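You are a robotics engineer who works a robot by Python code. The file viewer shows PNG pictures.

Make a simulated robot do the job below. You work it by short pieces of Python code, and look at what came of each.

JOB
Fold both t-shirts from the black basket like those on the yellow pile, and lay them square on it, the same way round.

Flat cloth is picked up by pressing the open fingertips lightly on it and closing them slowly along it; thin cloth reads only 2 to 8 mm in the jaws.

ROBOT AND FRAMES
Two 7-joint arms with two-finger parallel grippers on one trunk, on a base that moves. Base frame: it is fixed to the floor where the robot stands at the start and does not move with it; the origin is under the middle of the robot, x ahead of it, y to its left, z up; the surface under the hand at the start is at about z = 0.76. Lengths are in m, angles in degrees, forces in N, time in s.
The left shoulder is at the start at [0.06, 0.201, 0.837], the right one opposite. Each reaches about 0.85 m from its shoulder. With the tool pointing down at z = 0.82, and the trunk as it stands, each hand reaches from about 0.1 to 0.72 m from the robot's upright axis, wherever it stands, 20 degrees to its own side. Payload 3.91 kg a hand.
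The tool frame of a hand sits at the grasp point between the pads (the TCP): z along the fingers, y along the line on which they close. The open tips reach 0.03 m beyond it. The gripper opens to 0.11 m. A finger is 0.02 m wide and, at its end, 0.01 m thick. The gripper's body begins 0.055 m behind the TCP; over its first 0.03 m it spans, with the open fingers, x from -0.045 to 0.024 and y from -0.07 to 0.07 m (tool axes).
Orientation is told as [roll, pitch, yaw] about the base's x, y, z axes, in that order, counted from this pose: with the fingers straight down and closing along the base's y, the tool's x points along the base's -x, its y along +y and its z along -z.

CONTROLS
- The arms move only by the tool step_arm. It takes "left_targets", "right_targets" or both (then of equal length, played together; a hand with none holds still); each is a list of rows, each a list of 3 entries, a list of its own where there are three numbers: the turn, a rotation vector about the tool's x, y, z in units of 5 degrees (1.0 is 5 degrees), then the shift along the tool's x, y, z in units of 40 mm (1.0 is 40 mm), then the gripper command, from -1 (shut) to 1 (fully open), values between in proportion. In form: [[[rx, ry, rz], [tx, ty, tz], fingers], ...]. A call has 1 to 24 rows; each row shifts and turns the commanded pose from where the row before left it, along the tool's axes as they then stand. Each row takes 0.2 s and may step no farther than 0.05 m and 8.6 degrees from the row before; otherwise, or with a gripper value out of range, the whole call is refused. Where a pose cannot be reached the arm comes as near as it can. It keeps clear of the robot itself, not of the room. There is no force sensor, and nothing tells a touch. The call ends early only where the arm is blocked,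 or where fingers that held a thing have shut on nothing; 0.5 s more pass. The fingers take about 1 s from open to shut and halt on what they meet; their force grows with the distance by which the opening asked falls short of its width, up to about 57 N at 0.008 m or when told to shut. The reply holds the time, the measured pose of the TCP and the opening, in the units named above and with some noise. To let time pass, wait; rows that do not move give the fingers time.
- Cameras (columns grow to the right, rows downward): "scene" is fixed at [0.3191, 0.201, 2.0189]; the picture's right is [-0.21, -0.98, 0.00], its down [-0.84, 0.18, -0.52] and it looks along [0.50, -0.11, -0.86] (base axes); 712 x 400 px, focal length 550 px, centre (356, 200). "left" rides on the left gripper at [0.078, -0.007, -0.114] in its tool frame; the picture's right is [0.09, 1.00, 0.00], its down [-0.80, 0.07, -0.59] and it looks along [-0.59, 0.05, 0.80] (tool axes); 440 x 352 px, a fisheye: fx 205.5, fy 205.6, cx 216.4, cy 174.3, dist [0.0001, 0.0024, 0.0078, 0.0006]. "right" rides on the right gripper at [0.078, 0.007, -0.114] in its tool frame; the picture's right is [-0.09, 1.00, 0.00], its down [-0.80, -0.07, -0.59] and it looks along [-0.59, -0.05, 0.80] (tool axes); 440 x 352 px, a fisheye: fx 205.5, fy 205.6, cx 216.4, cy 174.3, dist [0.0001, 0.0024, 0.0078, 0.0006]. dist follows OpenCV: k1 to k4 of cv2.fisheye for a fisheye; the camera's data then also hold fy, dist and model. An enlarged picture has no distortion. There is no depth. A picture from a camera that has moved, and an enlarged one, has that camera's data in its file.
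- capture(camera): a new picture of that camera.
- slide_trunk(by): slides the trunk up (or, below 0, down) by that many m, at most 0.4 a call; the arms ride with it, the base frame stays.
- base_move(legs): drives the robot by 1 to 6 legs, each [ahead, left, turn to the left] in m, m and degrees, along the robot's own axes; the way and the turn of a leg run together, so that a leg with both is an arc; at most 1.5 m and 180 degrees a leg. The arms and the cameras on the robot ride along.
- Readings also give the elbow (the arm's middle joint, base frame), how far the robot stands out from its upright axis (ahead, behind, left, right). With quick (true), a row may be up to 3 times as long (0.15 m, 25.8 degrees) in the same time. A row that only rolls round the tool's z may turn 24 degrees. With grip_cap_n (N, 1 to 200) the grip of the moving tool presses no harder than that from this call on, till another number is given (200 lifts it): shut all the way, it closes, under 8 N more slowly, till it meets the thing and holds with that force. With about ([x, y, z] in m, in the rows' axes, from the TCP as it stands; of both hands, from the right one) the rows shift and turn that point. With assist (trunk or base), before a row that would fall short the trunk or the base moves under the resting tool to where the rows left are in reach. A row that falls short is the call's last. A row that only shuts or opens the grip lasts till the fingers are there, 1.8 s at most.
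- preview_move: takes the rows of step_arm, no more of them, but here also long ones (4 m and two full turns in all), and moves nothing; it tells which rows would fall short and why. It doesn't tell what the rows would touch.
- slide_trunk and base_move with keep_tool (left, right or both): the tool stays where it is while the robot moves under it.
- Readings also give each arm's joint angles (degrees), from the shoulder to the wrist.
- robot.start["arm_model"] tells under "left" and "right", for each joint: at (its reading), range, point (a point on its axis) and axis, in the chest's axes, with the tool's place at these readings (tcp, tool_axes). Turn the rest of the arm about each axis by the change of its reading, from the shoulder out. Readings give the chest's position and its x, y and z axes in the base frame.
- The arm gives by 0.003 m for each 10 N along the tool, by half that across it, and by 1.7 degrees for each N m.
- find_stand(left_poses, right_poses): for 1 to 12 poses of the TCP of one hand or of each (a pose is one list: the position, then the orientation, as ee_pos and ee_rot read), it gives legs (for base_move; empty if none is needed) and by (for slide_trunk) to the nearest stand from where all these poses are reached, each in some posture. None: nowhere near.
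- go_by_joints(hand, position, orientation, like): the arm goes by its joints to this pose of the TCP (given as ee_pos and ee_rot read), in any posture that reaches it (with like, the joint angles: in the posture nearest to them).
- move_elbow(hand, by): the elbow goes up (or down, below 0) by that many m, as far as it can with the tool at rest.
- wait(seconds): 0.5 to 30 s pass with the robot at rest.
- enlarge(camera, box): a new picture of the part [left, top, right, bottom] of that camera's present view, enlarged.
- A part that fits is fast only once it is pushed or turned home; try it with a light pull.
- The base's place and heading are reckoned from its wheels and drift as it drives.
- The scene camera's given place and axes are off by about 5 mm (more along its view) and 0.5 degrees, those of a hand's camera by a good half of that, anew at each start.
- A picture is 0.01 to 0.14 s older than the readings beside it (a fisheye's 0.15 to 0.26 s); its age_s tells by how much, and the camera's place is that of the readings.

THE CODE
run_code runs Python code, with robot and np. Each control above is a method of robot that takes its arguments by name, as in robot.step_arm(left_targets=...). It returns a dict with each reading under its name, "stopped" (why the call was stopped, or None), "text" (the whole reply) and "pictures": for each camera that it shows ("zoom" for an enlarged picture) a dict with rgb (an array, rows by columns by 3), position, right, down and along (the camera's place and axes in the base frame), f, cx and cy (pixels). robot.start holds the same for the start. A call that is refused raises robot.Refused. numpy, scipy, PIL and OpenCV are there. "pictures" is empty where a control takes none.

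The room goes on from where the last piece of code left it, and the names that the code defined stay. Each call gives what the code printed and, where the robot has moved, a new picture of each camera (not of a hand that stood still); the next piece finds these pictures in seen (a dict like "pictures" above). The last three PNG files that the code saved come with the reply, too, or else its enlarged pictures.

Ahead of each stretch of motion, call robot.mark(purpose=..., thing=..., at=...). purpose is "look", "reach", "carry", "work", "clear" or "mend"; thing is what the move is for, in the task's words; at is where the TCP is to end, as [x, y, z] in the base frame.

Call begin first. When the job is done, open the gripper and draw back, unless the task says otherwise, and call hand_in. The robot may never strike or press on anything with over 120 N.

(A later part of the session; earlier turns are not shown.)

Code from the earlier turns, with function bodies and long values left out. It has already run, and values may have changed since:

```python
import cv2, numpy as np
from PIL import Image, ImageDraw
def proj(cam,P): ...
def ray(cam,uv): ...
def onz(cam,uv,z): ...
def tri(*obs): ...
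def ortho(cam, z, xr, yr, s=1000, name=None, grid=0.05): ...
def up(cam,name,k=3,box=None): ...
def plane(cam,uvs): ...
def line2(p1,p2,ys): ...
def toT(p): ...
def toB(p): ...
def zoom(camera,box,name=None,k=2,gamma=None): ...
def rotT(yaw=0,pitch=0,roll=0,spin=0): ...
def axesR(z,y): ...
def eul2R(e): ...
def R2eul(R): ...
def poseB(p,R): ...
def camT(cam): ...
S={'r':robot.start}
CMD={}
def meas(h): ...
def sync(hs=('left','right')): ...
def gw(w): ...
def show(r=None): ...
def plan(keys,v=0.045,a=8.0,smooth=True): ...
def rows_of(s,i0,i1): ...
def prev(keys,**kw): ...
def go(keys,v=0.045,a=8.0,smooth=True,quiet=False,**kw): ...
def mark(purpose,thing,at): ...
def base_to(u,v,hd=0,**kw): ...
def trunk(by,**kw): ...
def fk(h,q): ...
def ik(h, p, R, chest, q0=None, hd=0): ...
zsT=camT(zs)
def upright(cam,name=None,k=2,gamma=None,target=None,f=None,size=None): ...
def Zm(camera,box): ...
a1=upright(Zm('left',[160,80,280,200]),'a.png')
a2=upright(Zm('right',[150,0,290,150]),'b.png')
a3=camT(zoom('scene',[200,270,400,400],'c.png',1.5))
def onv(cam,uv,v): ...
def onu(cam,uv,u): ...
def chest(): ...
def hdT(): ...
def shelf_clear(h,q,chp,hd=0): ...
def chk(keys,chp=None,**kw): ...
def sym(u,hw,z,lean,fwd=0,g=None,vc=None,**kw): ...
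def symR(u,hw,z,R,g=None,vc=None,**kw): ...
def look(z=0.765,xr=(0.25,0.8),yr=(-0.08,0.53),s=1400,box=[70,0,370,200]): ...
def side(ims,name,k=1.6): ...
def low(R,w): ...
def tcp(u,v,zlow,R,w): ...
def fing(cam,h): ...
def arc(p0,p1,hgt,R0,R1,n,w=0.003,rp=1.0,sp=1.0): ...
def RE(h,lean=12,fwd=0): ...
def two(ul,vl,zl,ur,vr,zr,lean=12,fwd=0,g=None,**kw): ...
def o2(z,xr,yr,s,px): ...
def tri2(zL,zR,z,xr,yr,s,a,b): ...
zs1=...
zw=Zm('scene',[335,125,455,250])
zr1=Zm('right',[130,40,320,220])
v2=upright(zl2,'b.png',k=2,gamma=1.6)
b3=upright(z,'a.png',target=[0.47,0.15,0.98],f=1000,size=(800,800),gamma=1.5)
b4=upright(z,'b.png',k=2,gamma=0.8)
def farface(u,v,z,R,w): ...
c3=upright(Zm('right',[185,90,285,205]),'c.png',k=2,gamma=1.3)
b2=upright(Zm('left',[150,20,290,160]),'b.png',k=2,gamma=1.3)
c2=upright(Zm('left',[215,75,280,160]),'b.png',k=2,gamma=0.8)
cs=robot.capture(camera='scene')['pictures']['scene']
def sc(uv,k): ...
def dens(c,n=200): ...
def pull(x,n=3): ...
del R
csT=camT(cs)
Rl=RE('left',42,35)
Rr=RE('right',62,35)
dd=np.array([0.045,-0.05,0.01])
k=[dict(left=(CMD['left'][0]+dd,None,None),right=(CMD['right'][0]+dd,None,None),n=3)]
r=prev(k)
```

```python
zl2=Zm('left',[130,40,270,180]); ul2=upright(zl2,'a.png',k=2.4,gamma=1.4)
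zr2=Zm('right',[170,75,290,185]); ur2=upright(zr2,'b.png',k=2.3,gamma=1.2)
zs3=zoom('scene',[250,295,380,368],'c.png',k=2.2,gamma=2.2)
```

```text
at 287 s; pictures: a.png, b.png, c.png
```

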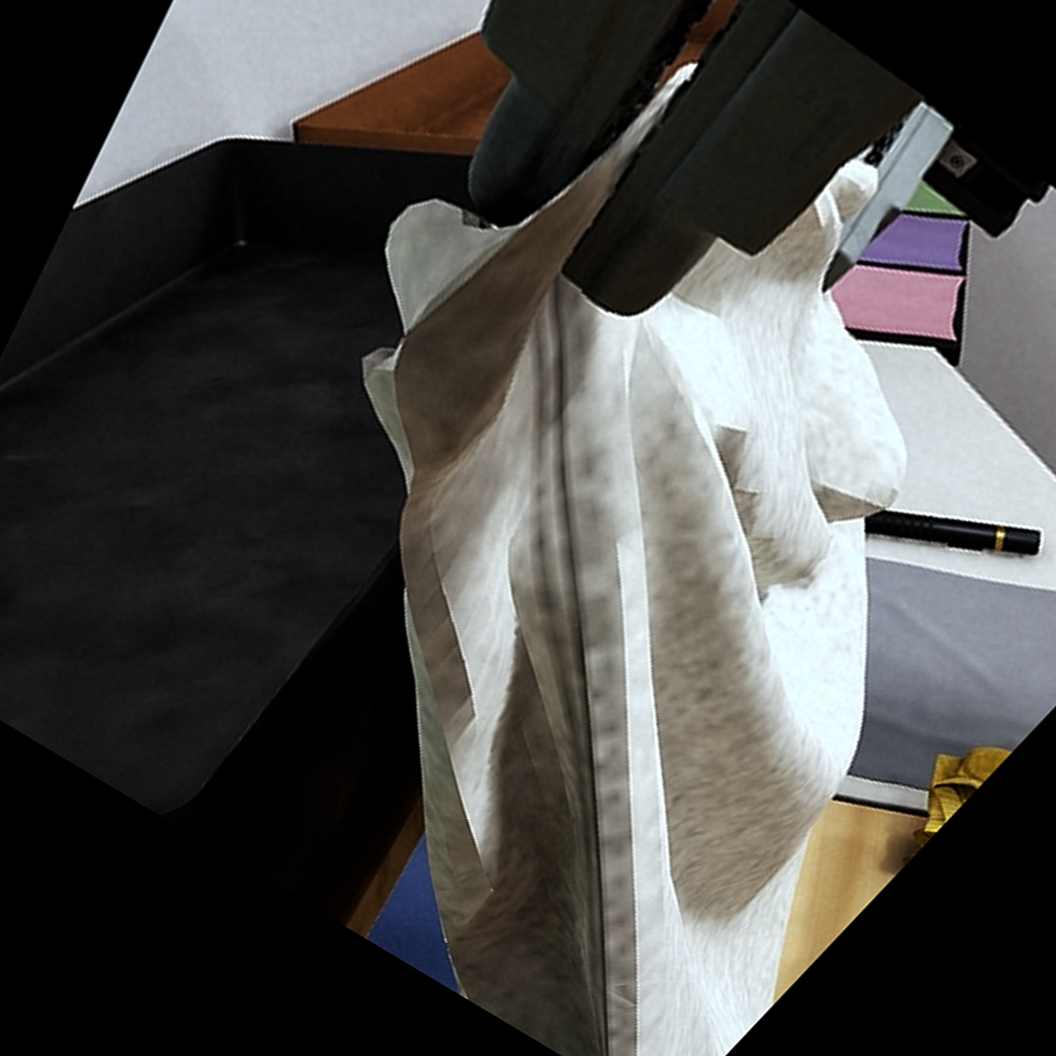

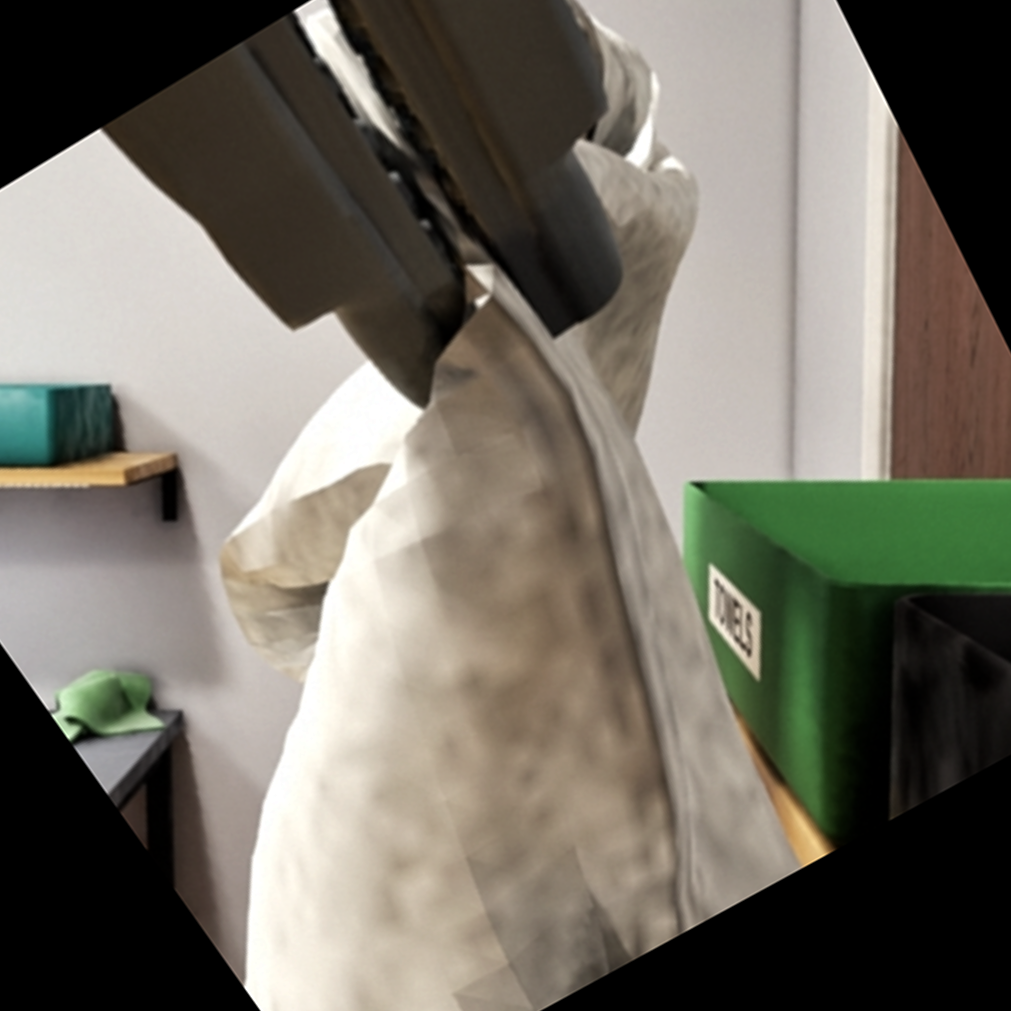

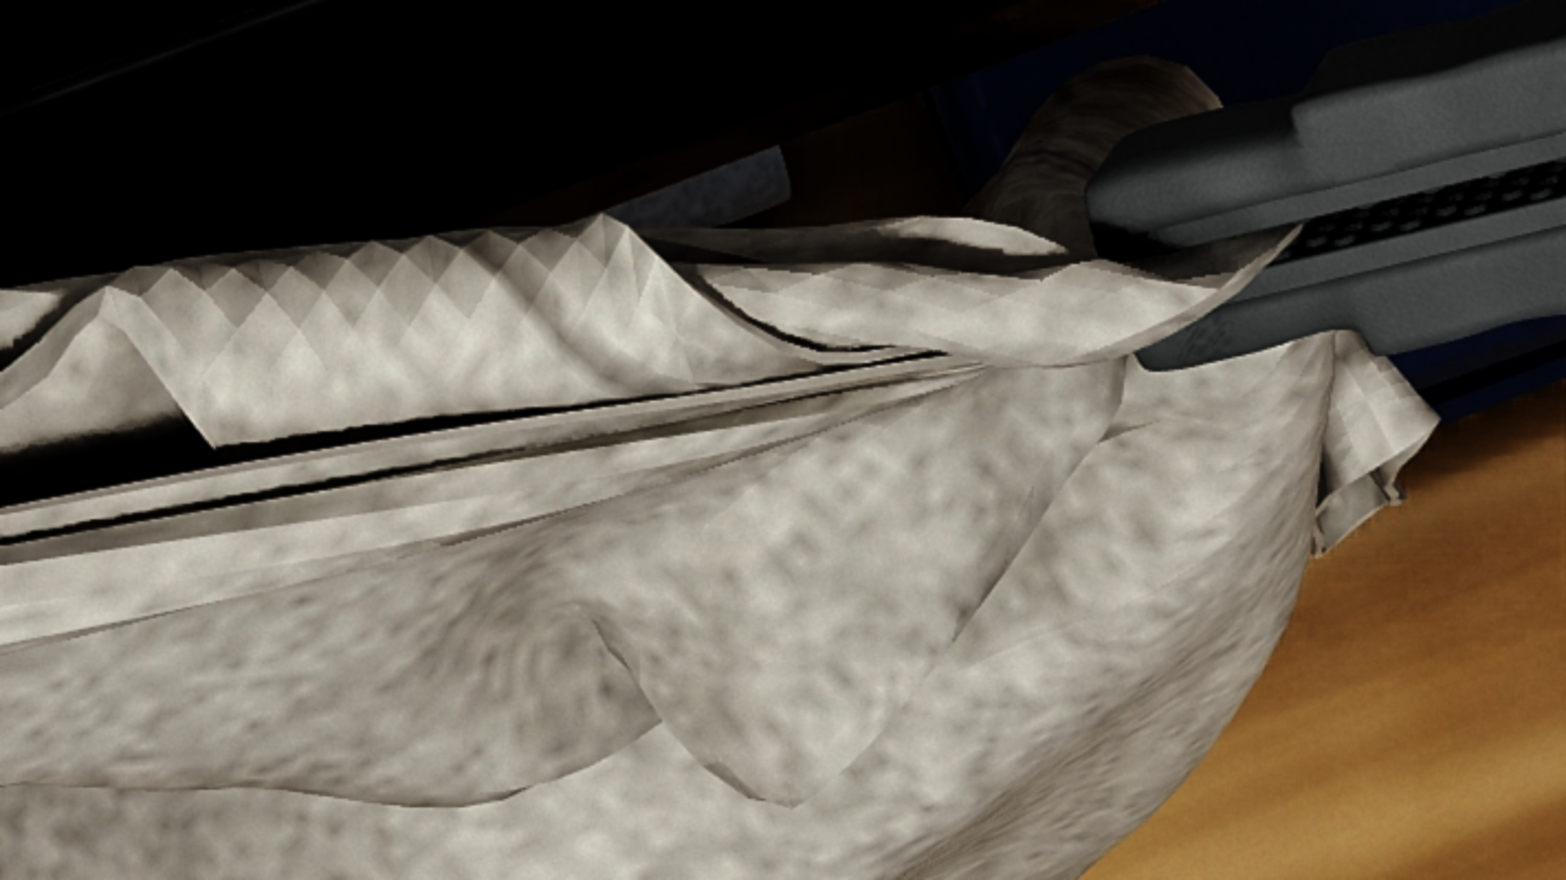

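```python
k=[dict(left=([0.50,0.315,1.36],RE('left',35,15),None),right=([0.50,0.06,1.245],RE('right',66,15),None)),
   dict(left=([0.42,0.31,1.385],RE('left',28,0),None),right=([0.42,0.185,1.21],RE('right',74,0),None),sharp=True)]
k2=[dict(right=(None,None,gw(0.05)),n=3),dict(right=([0.42,0.14,1.20],RE('right',76,0),gw(0.056)),v=0.025),dict(right=([0.42,0.04,1.17],RE('right',78,0),gw(0.056)))]
r=prev(k+k2)
if 'every row' in r['text']:
    mark('mend','white t-shirt',[0.42,0.31,1.385]); go(k,v=0.035,quiet=True)
    mark('clear','white t-shirt',[0.42,0.04,1.17]); go(k2)
    S['r']=robot.wait(seconds=0.8)
    z1=Zm('right',[120,0,320,200]); u1=upright(z1,'a.png',k=2.3,gamma=1.3)
    z4=zoom('left',[140,20,300,180],'b.png',k=2.2,gamma=0.9)
```

```text
15 rows: every row is in reach
t 292.8 stopped None base [0.0153 0.2306] 10.1 chest z 1.1378
  left [0.4205 0.3094 1.3838] z [ 0.   -0.47 -0.88] y [ 1. -0.  0.] w 0.0027 err [ 0.0005 -0.0006 -0.0012] 0.3 elb [0.13 0.48 1.47] q [-47.8, 14.3, -29.8, 65.1, 14.6, 99.2, -68.4]
  right [0.4195 0.039  1.1696] z [ 0.    0.98 -0.21] y [-1.  0.  0.] w 0.0562 err [-0.0005 -0.001  -0.0004] 0.3 elb [ 0.2  -0.09  1.43] q [2.7, 22.6, -26.2, 104.7, 56.8, 95.0, -136.7]
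at 294 s; pictures: scene, right, left, a.png, b.png
```

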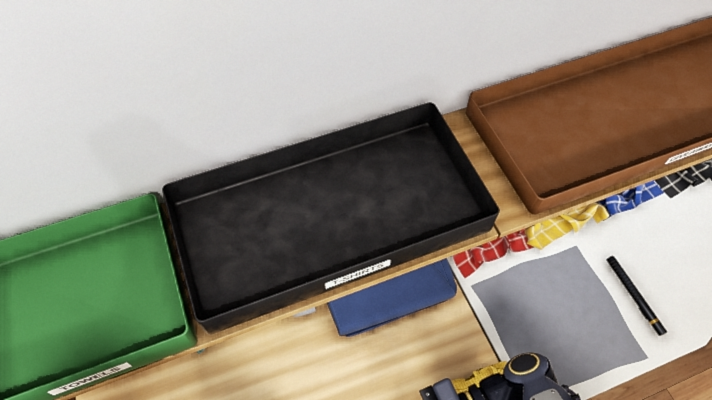

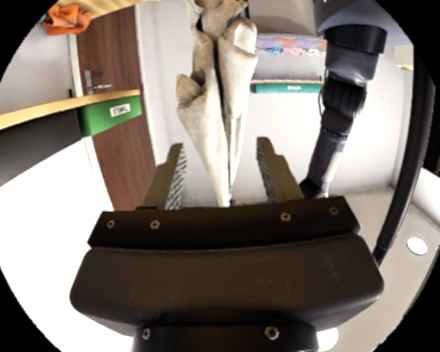

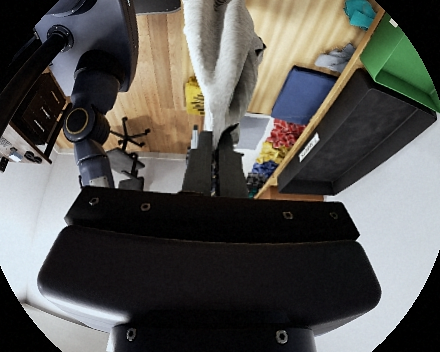

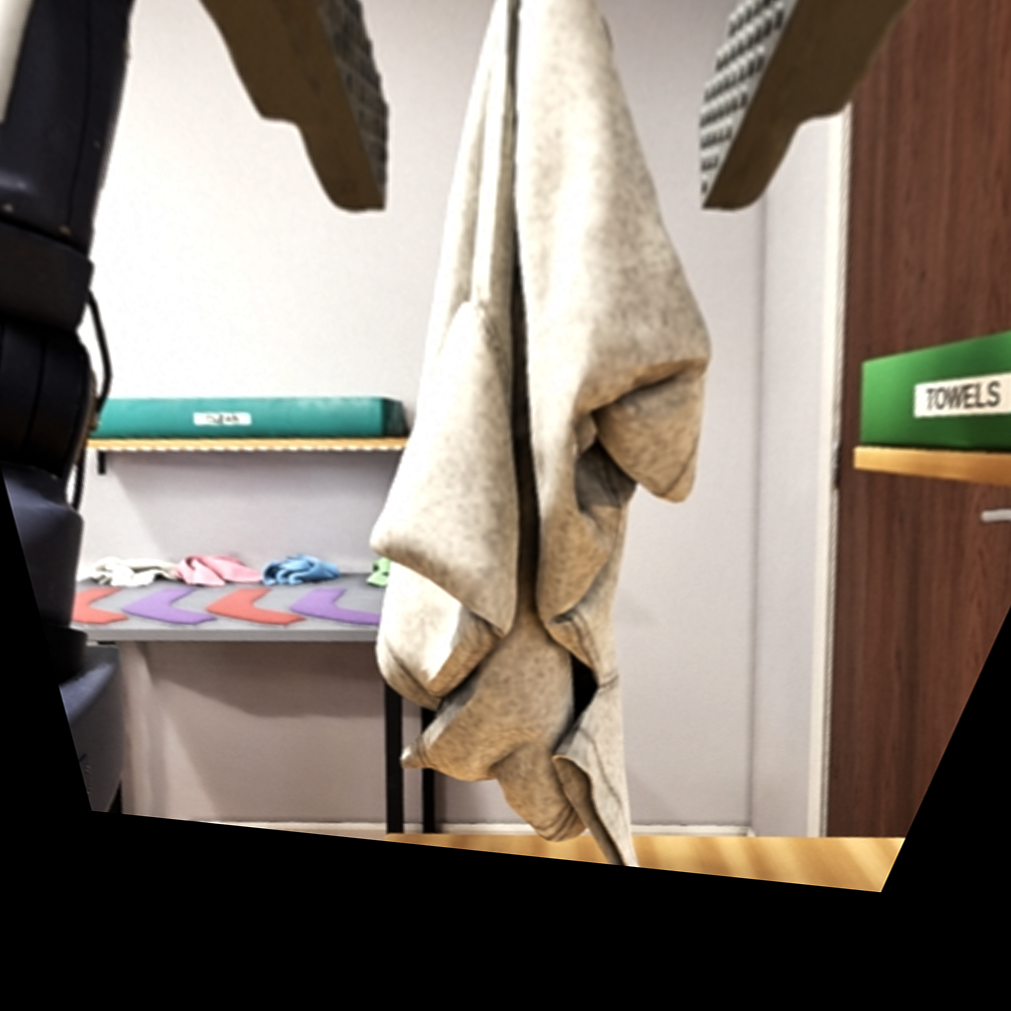

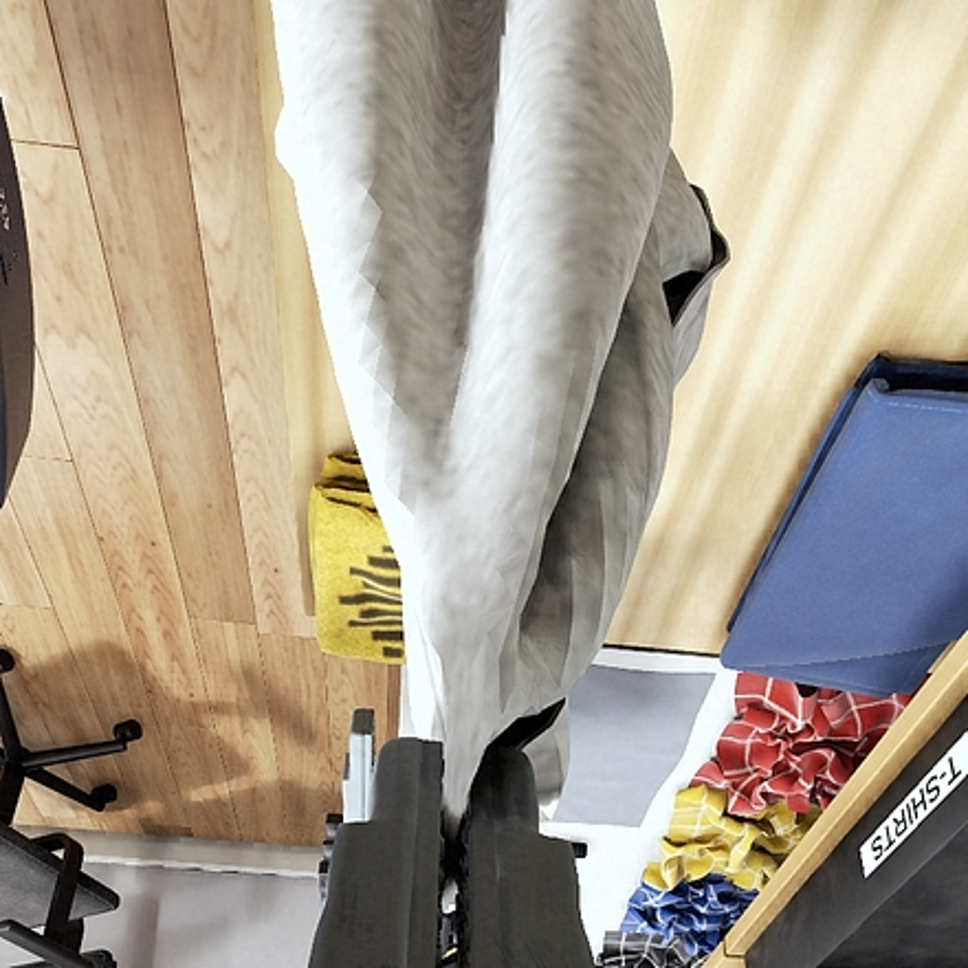

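```python
z2=Zm('right',[165,30,245,120]); u2=upright(z2,'a.png',k=2.4,gamma=1.3)
z3=Zm('right',[180,120,270,208]); u3=upright(z3,'b.png',k=2.2,gamma=1.5)
z5=Zm('left',[195,95,265,165]); u5=upright(z5,'c.png',k=2.2,gamma=1.0)
```

```text
at 296 s; pictures: a.png, b.png, c.png
```

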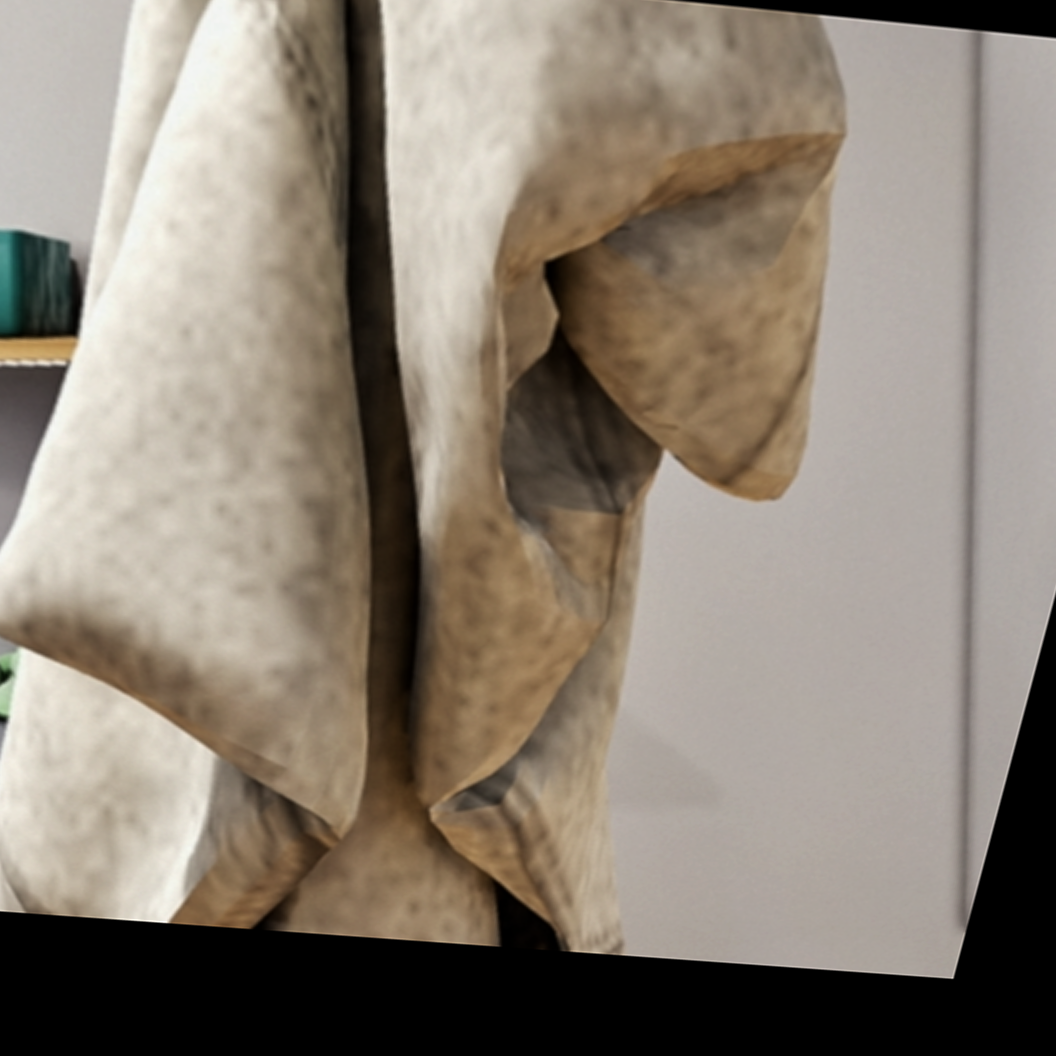

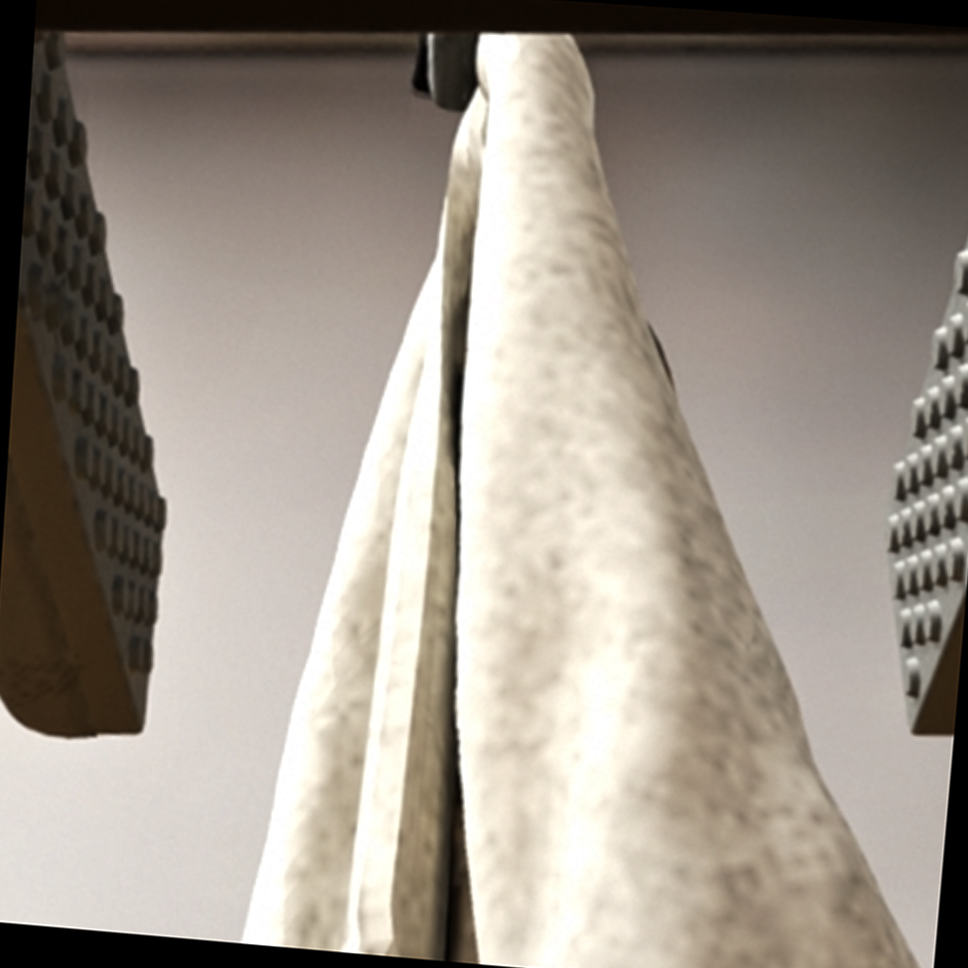

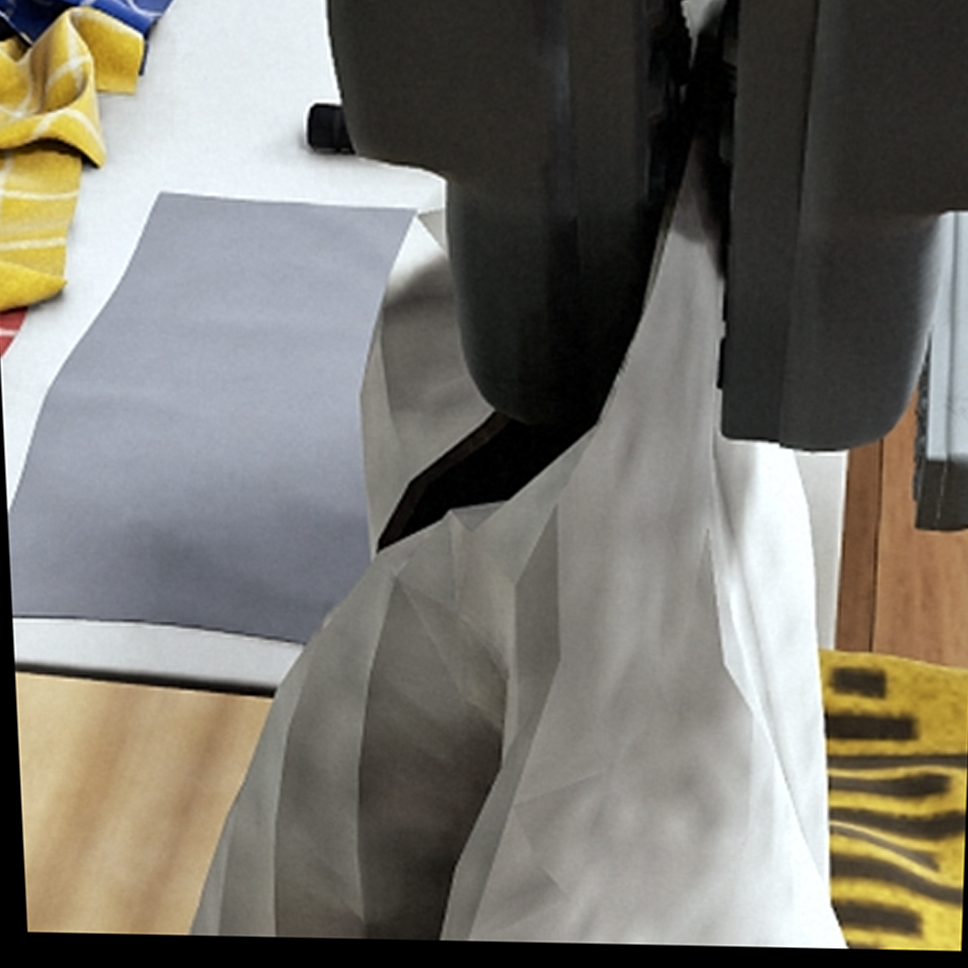

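```python
tipL=CMD['left'][0]+0.028*CMD['left'][1][:,2]
Rl=rotT(pitch=10,roll=-8,spin=-172)
k=[dict(left=(np.array([0.42,0.30,1.365])-0.028*Rl[:,2],Rl,None))]
r=prev(k)
if 'every row' in r['text']:
    mark('work','white t-shirt',k[0]['left'][0]); go(k,a=7)
    S['r']=robot.wait(seconds=0.8)
    z7=Zm('right',[120,0,320,208]); u7=upright(z7,'a.png',k=2.3,gamma=1.3)
    z4=zoom('left',[140,20,300,180],'b.png',k=2.2,gamma=0.9)
    z8=Zm('right',[175,115,270,208]); u8=upright(z8,'c.png',k=2.3,gamma=1.3)
```

```text
11 rows: every row is in reach
t 299.0 stopped None base [0.0153 0.2306] 10.1 chest z 1.1377
  left [0.4157 0.3028 1.3916] z [ 0.18 -0.13 -0.97] y [ 0.11 -0.98  0.16] w 0.0027 err [ 0.0005 -0.0011 -0.0007] 0.5 elb [0.13 0.48 1.47] q [-51.9, 15.1, -17.7, 63.1, -11.5, 100.6, -142.0]
  right [0.4196 0.0392 1.1697] z [ 0.    0.98 -0.21] y [-1.  0.  0.] w 0.0562 err [-0.0004 -0.0008 -0.0003] 0.3 elb [ 0.2  -0.09  1.43] q [2.6, 22.6, -26.2, 104.7, 56.8, 94.9, -136.6]
at 301 s; pictures: scene, left, a.png, b.png, c.png
```

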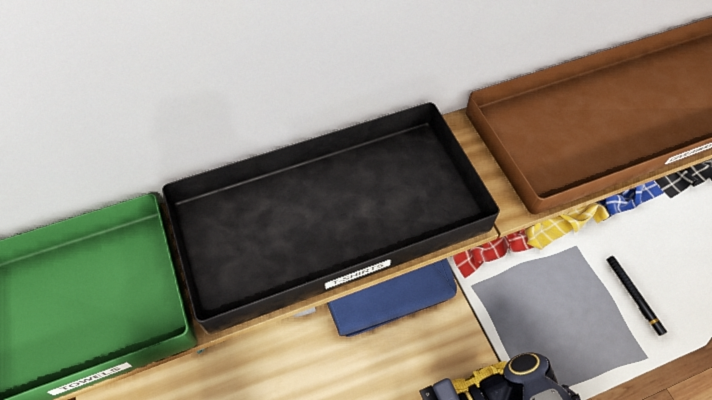

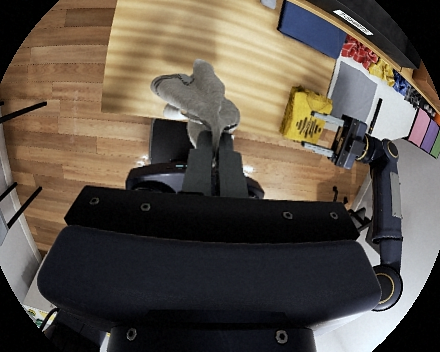

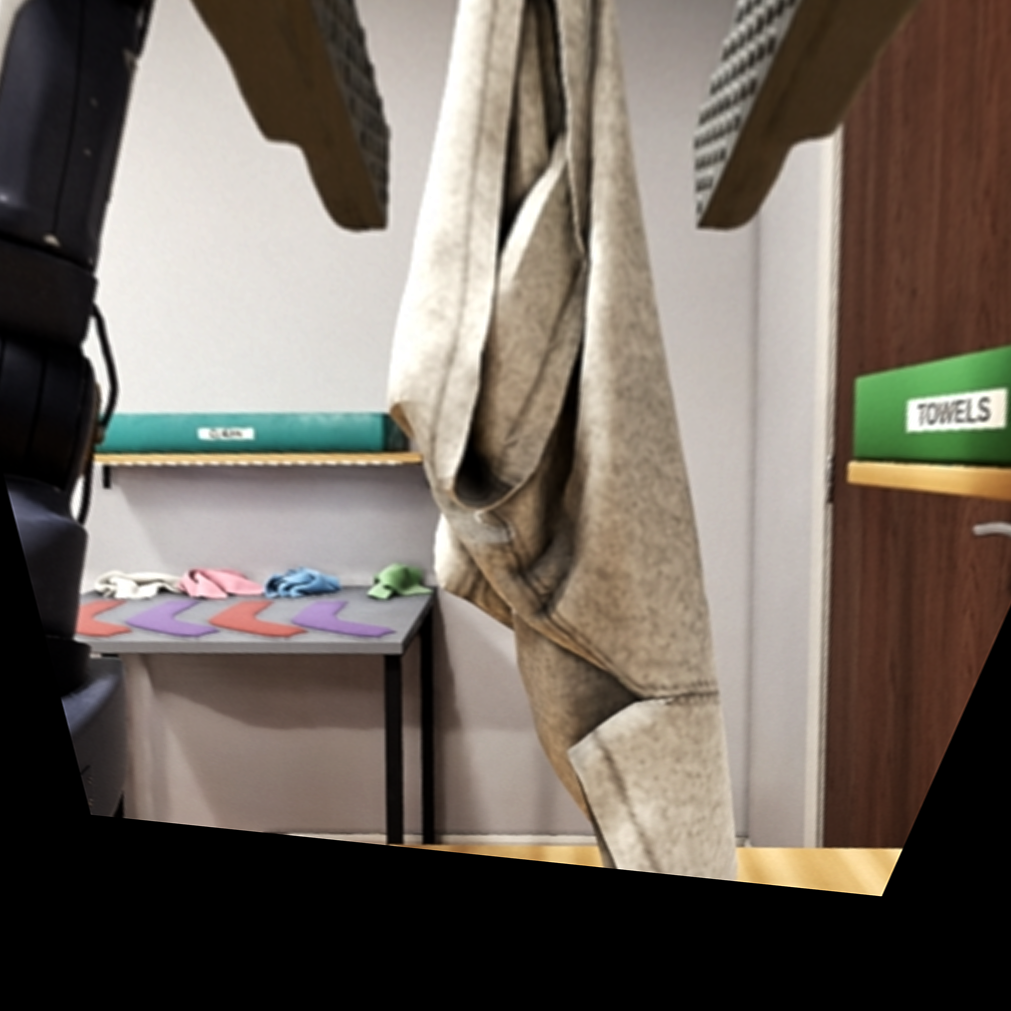

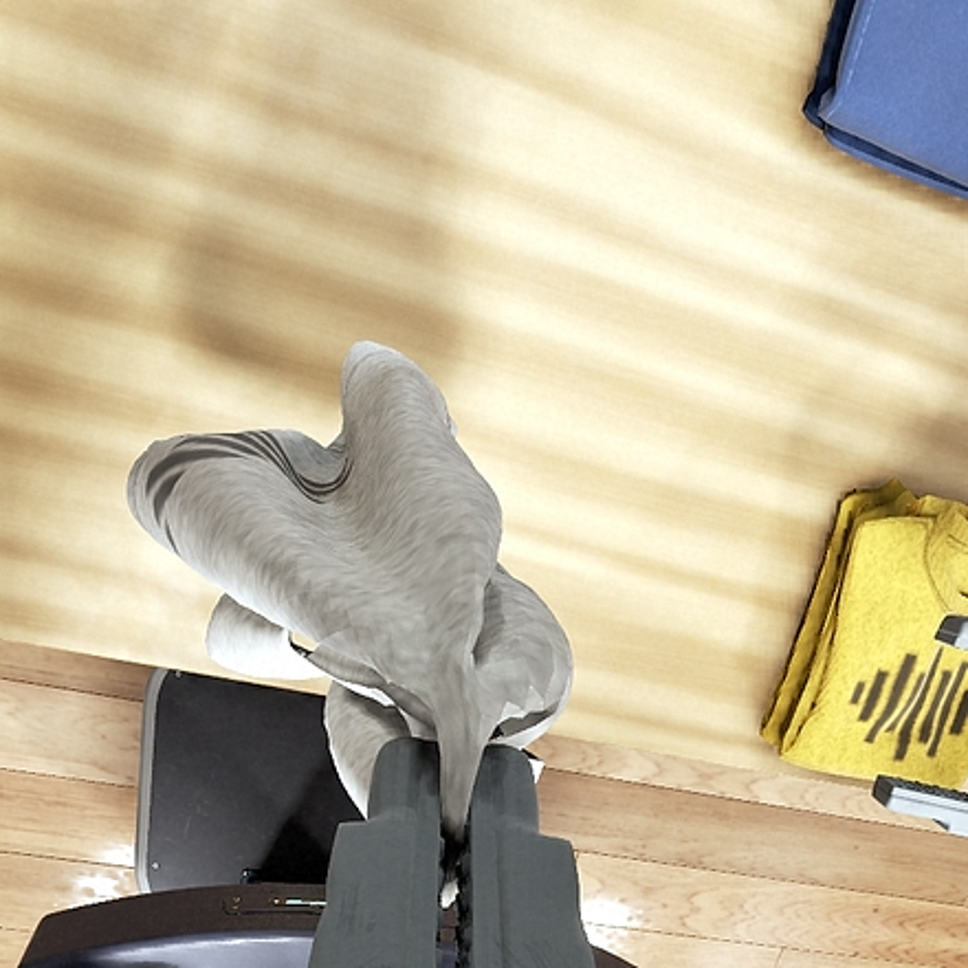

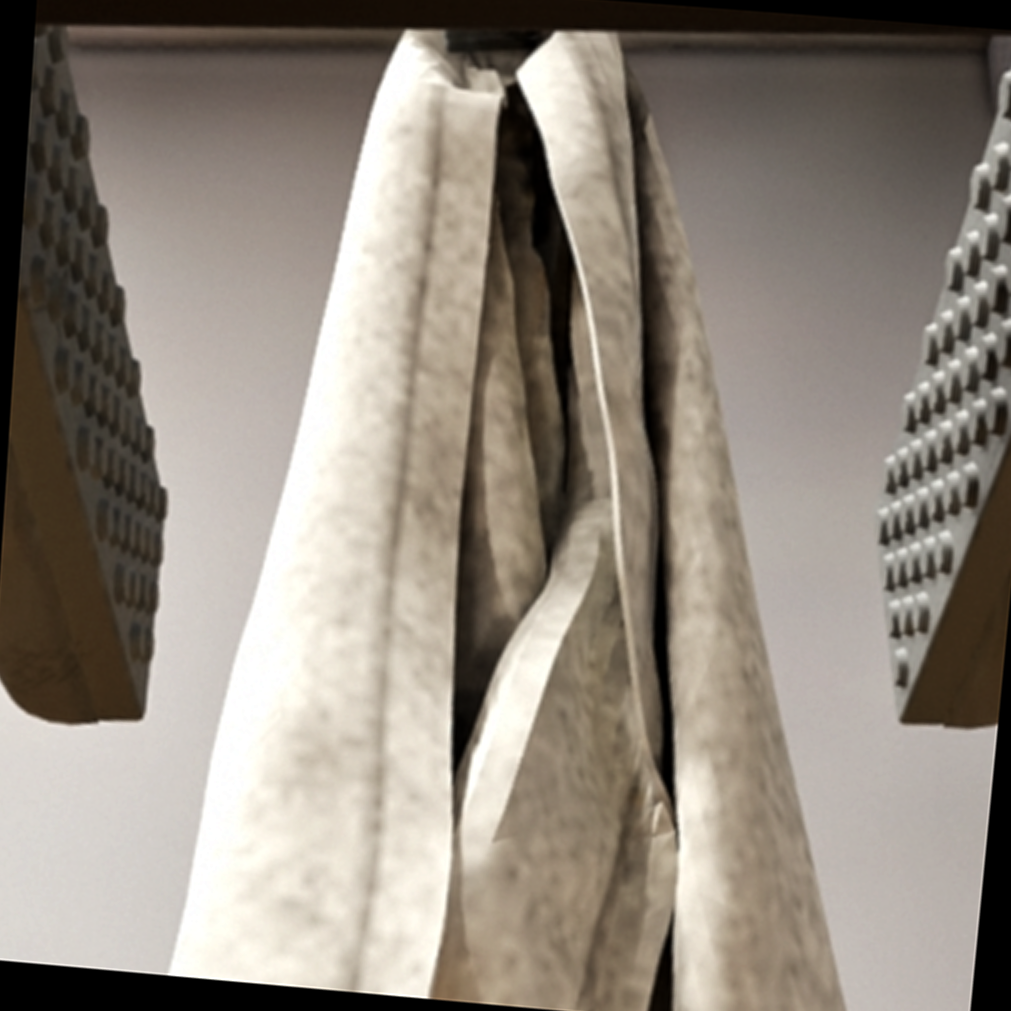

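```python
z2=Zm('right',[185,45,255,125]); u2=upright(z2,'a.png',k=2.4,gamma=1.1)
print(onv(u7,(480,505),0.27),onv(u7,(480,505),0.24))
print(tri((camT(z4),(540/2.2,765/2.2)),(u8,(502,97))))
```

```text
[0.3959 0.27   1.0905] [0.3972 0.24   1.0927]
(array([0.4215, 0.278 , 1.3403]), [0.0030497719166422653, 0.0030497719166422237])
at 302 s; pictures: a.png
```

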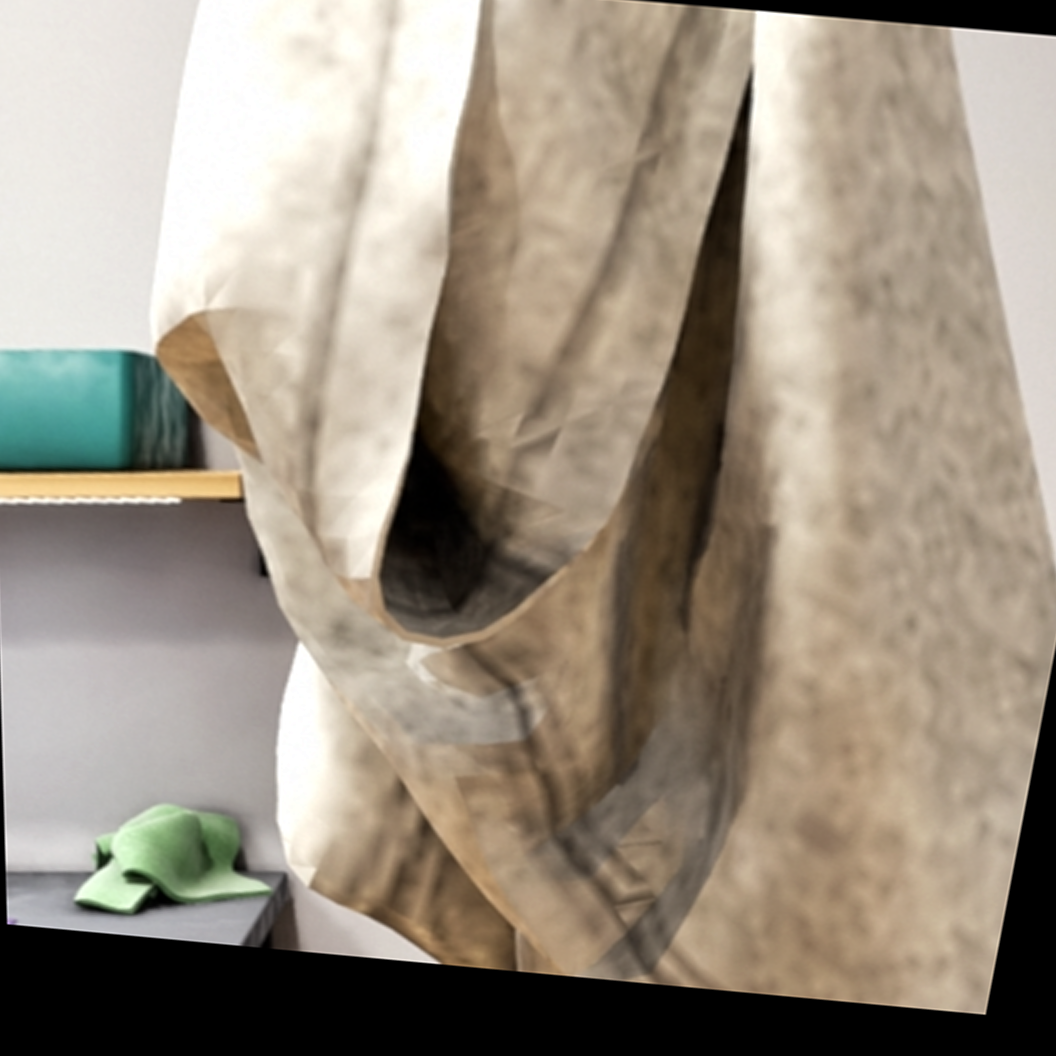

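```python
k=[dict(right=([0.392,0.145,1.115],rotT(yaw=84,pitch=80),gw(0.056)))]
r=prev(k)
if 'every row' in r['text']:
    mark('reach','white t-shirt hem corner',[0.40,0.24,1.105]); go(k)
    z9=Zm('right',[165,60,275,170]); u9=upright(z9,'a.png',k=2.4,gamma=1.1)
```

```text
3 rows: every row is in reach
t 302.6 stopped None base [0.0153 0.2306] 10.1 chest z 1.1371
  left [0.416  0.3034 1.3913] z [ 0.17 -0.14 -0.98] y [ 0.11 -0.98  0.16] w 0.0027 err [ 0.0008 -0.0005 -0.001 ] 0.3 elb [0.13 0.48 1.47] q [-51.7, 15.2, -17.7, 62.9, -11.3, 100.8, -141.9]
  right [0.392  0.1454 1.1148] z [ 0.1   0.98 -0.17] y [-0.99  0.1   0.  ] w 0.0562 err [ 0.      0.0004 -0.0002] 0.2 elb [ 0.22 -0.07  1.43] q [-4.6, 26.2, -21.4, 123.9, 72.5, 76.4, -151.5]
at 303 s; pictures: scene, right, a.png
```

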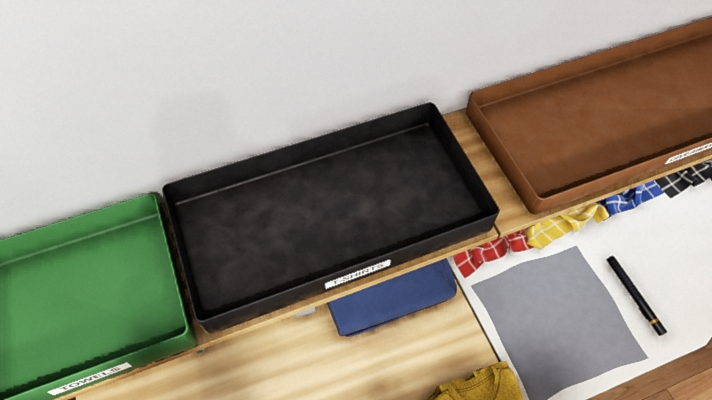

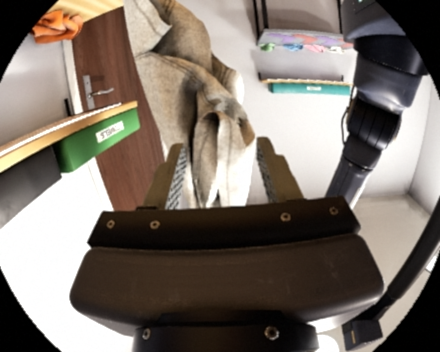

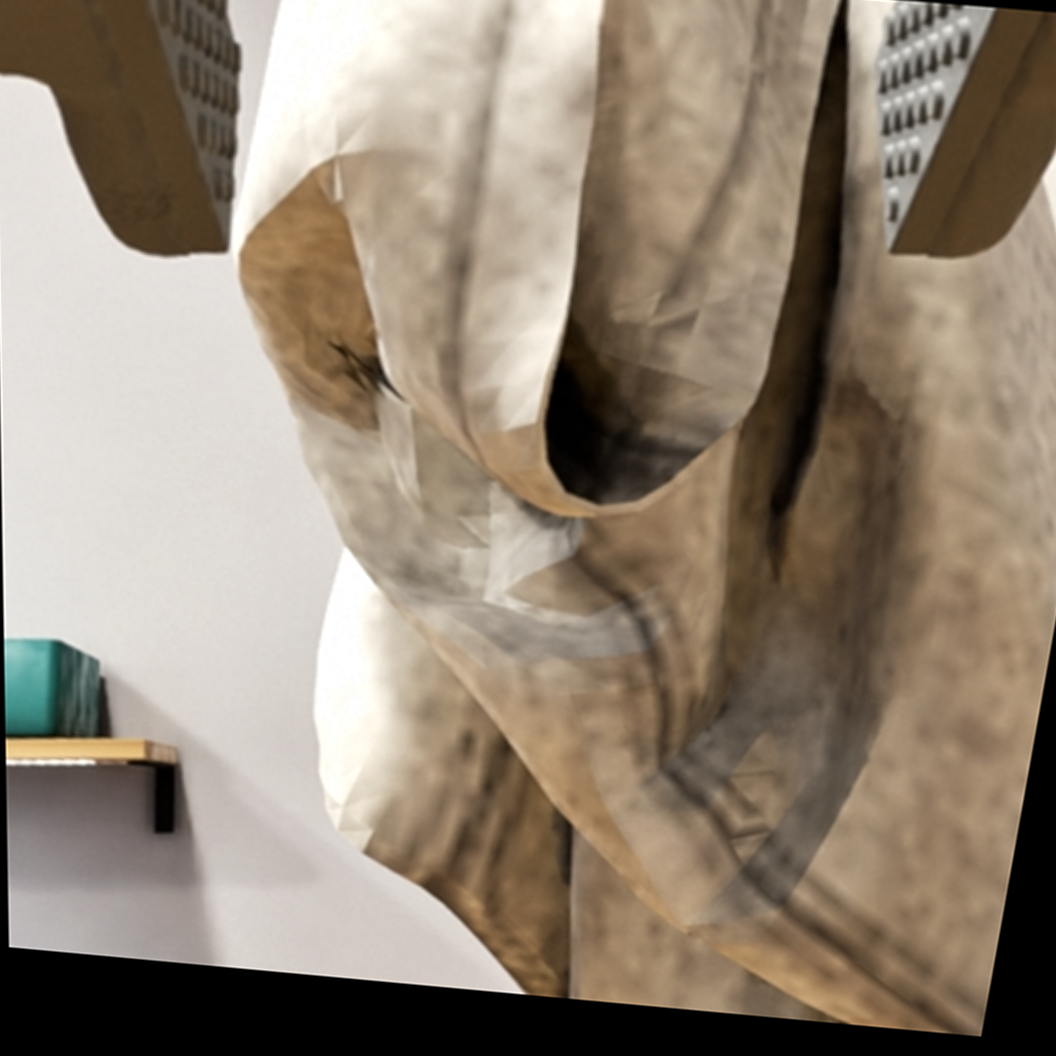

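```python
for nm,a,b in[('bottom',(445,640),(605,512)),('kink r',(605,530),(750,410)),('kink l',(378,578),(540,425)),('seam',(552,577),(703,452)),('seam kink',(560,835),(667,770)),('valley',(688,625),(778,575)),('apex l',(155,345),(240,262)),('crease',(203,310),(333,157)),('inner',(520,432),(660,320)),('edge r up',(750,70),(840,0))]:
    print(nm,tri((u2,a),(u9,b)))
z10=Zm('right',[195,95,240,140]); u10=upright(z10,'a.png',k=2.2,gamma=0.7)
```

```text
bottom (array([0.4027, 0.2314, 1.0906]), [0.0020528194551515076, 0.002052819455151719])
kink r (array([0.4234, 0.2416, 1.1051]), [0.00135934167626774, 0.0013593416762679078])
kink l (array([0.3943, 0.2246, 1.0993]), [0.0018377931319060743, 0.0018377931319062586])
seam (array([0.4163, 0.2375, 1.0989]), [0.001493467507541186, 0.0014934675075412706])
seam kink (array([0.4173, 0.2663, 1.0601]), [0.0009373576514161354, 0.0009373576514160791])
valley (array([0.4373, 0.2836, 1.0893]), [0.0013110241406789922, 0.0013110241406788226])
apex l (array([0.3575, 0.2761, 1.1321]), [0.0010935517349930982, 0.0010935517349930396])
crease (array([0.3702, 0.2377, 1.1347]), [0.001561829039100357, 0.001561829039100101])
inner (array([0.4125, 0.2466, 1.1181]), [0.001934853743823071, 0.0019348537438230635])
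edge r up (array([0.4445, 0.2662, 1.1714]), [0.0005041465993092096, 0.0005041465993092713])
at 303 s; pictures: a.png
```

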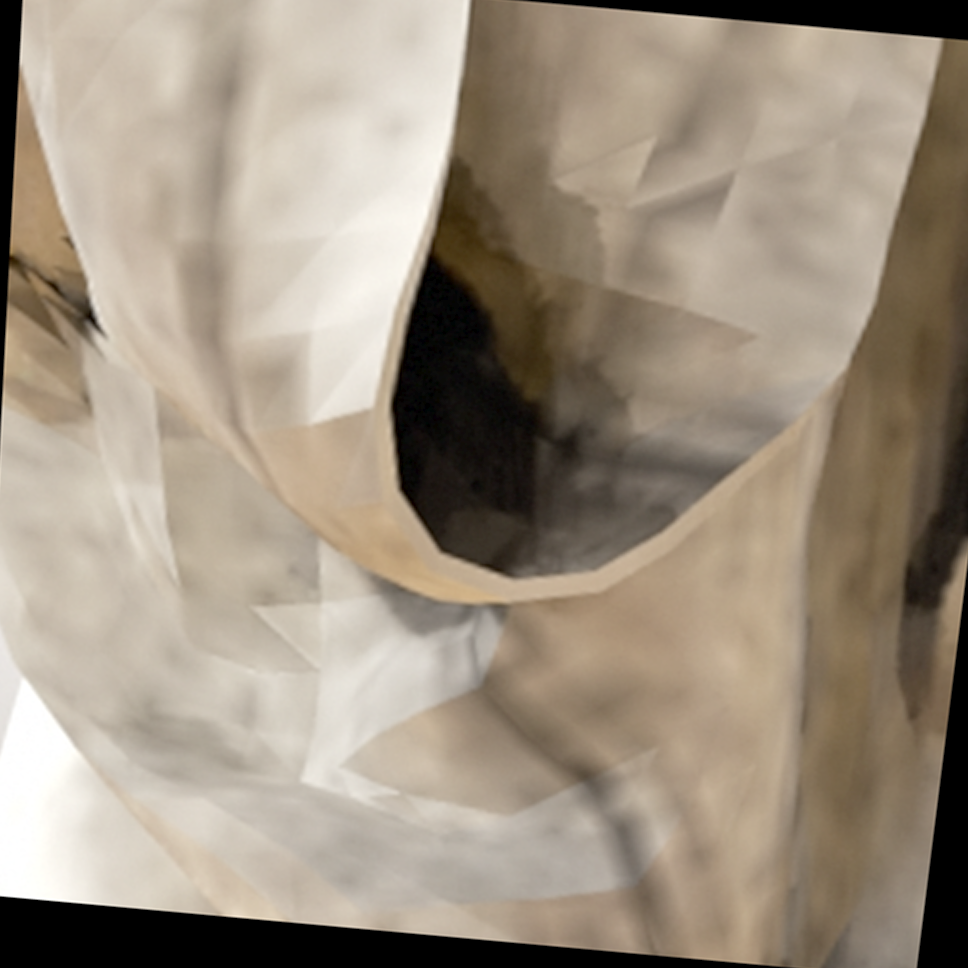

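```python
az=np.radians(122); zt=np.array([np.cos(az)*0.985,np.sin(az)*0.985,-0.17]); ph=np.radians(18)
cdir=np.cos(ph)*np.array([np.cos(az-np.pi/2),np.sin(az-np.pi/2),0])+np.array([0,0,np.sin(ph)])
Rg=axesR(zt,-cdir); print(Rg)
tip=np.array([0.3955,0.2515,1.106]); pg=tip-0.028*Rg[:,2]
k=[dict(right=(pg-0.04*Rg[:,2],Rg,gw(0.056))),dict(right=(pg,Rg,gw(0.056)),v=0.02)]
r=prev(k); chk(k)
if 'every row' in r['text']:
    mark('reach','white t-shirt hem corner',pg); go(k)
    z10=Zm('right',[150,60,300,200]); u10=upright(z10,'a.png',k=2.2,gamma=0.9)
    print(proj(u10,[0.4027,0.2314,1.0906]),proj(u10,[0.4234,0.2416,1.1051]),proj(u10,[0.3943,0.2246,1.0993]))
```

```text
[[ 0.3444 -0.7802 -0.5222]
 [ 0.0242 -0.5487  0.8357]
 [-0.9385 -0.3005 -0.1701]]
8 rows: every row is in reach
right rows 8 shelf clear 0.155 ik err 0 0 q end [ -12.   46.  -11.   94.   55.   93. -156.] elb/wrist [[0.31, -0.01, 1.37], [0.52, 0.06, 1.15]]
t 305.4 stopped None base [0.0153 0.2306] 10.1 chest z 1.1372
  left [0.416  0.3037 1.3913] z [ 0.17 -0.14 -0.98] y [ 0.11 -0.98  0.16] w 0.0027 err [ 0.0008 -0.0002 -0.001 ] 0.2 elb [0.13 0.48 1.47] q [-51.8, 15.1, -17.7, 63.0, -11.3, 100.8, -141.9]
  right [0.4099 0.2278 1.1105] z [-0.53  0.83 -0.17] y [-0.78 -0.55 -0.3 ] w 0.0562 err [-0.0002 -0.0003 -0.0003] 0.3 elb [ 0.31 -0.01  1.37] q [-11.4, 46.0, -10.2, 94.5, 54.4, 92.2, -156.4]
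[454.799  380.1404] [648.9381 245.6281] [364.3244 309.8985]
at 305 s; pictures: scene, right, a.png
```

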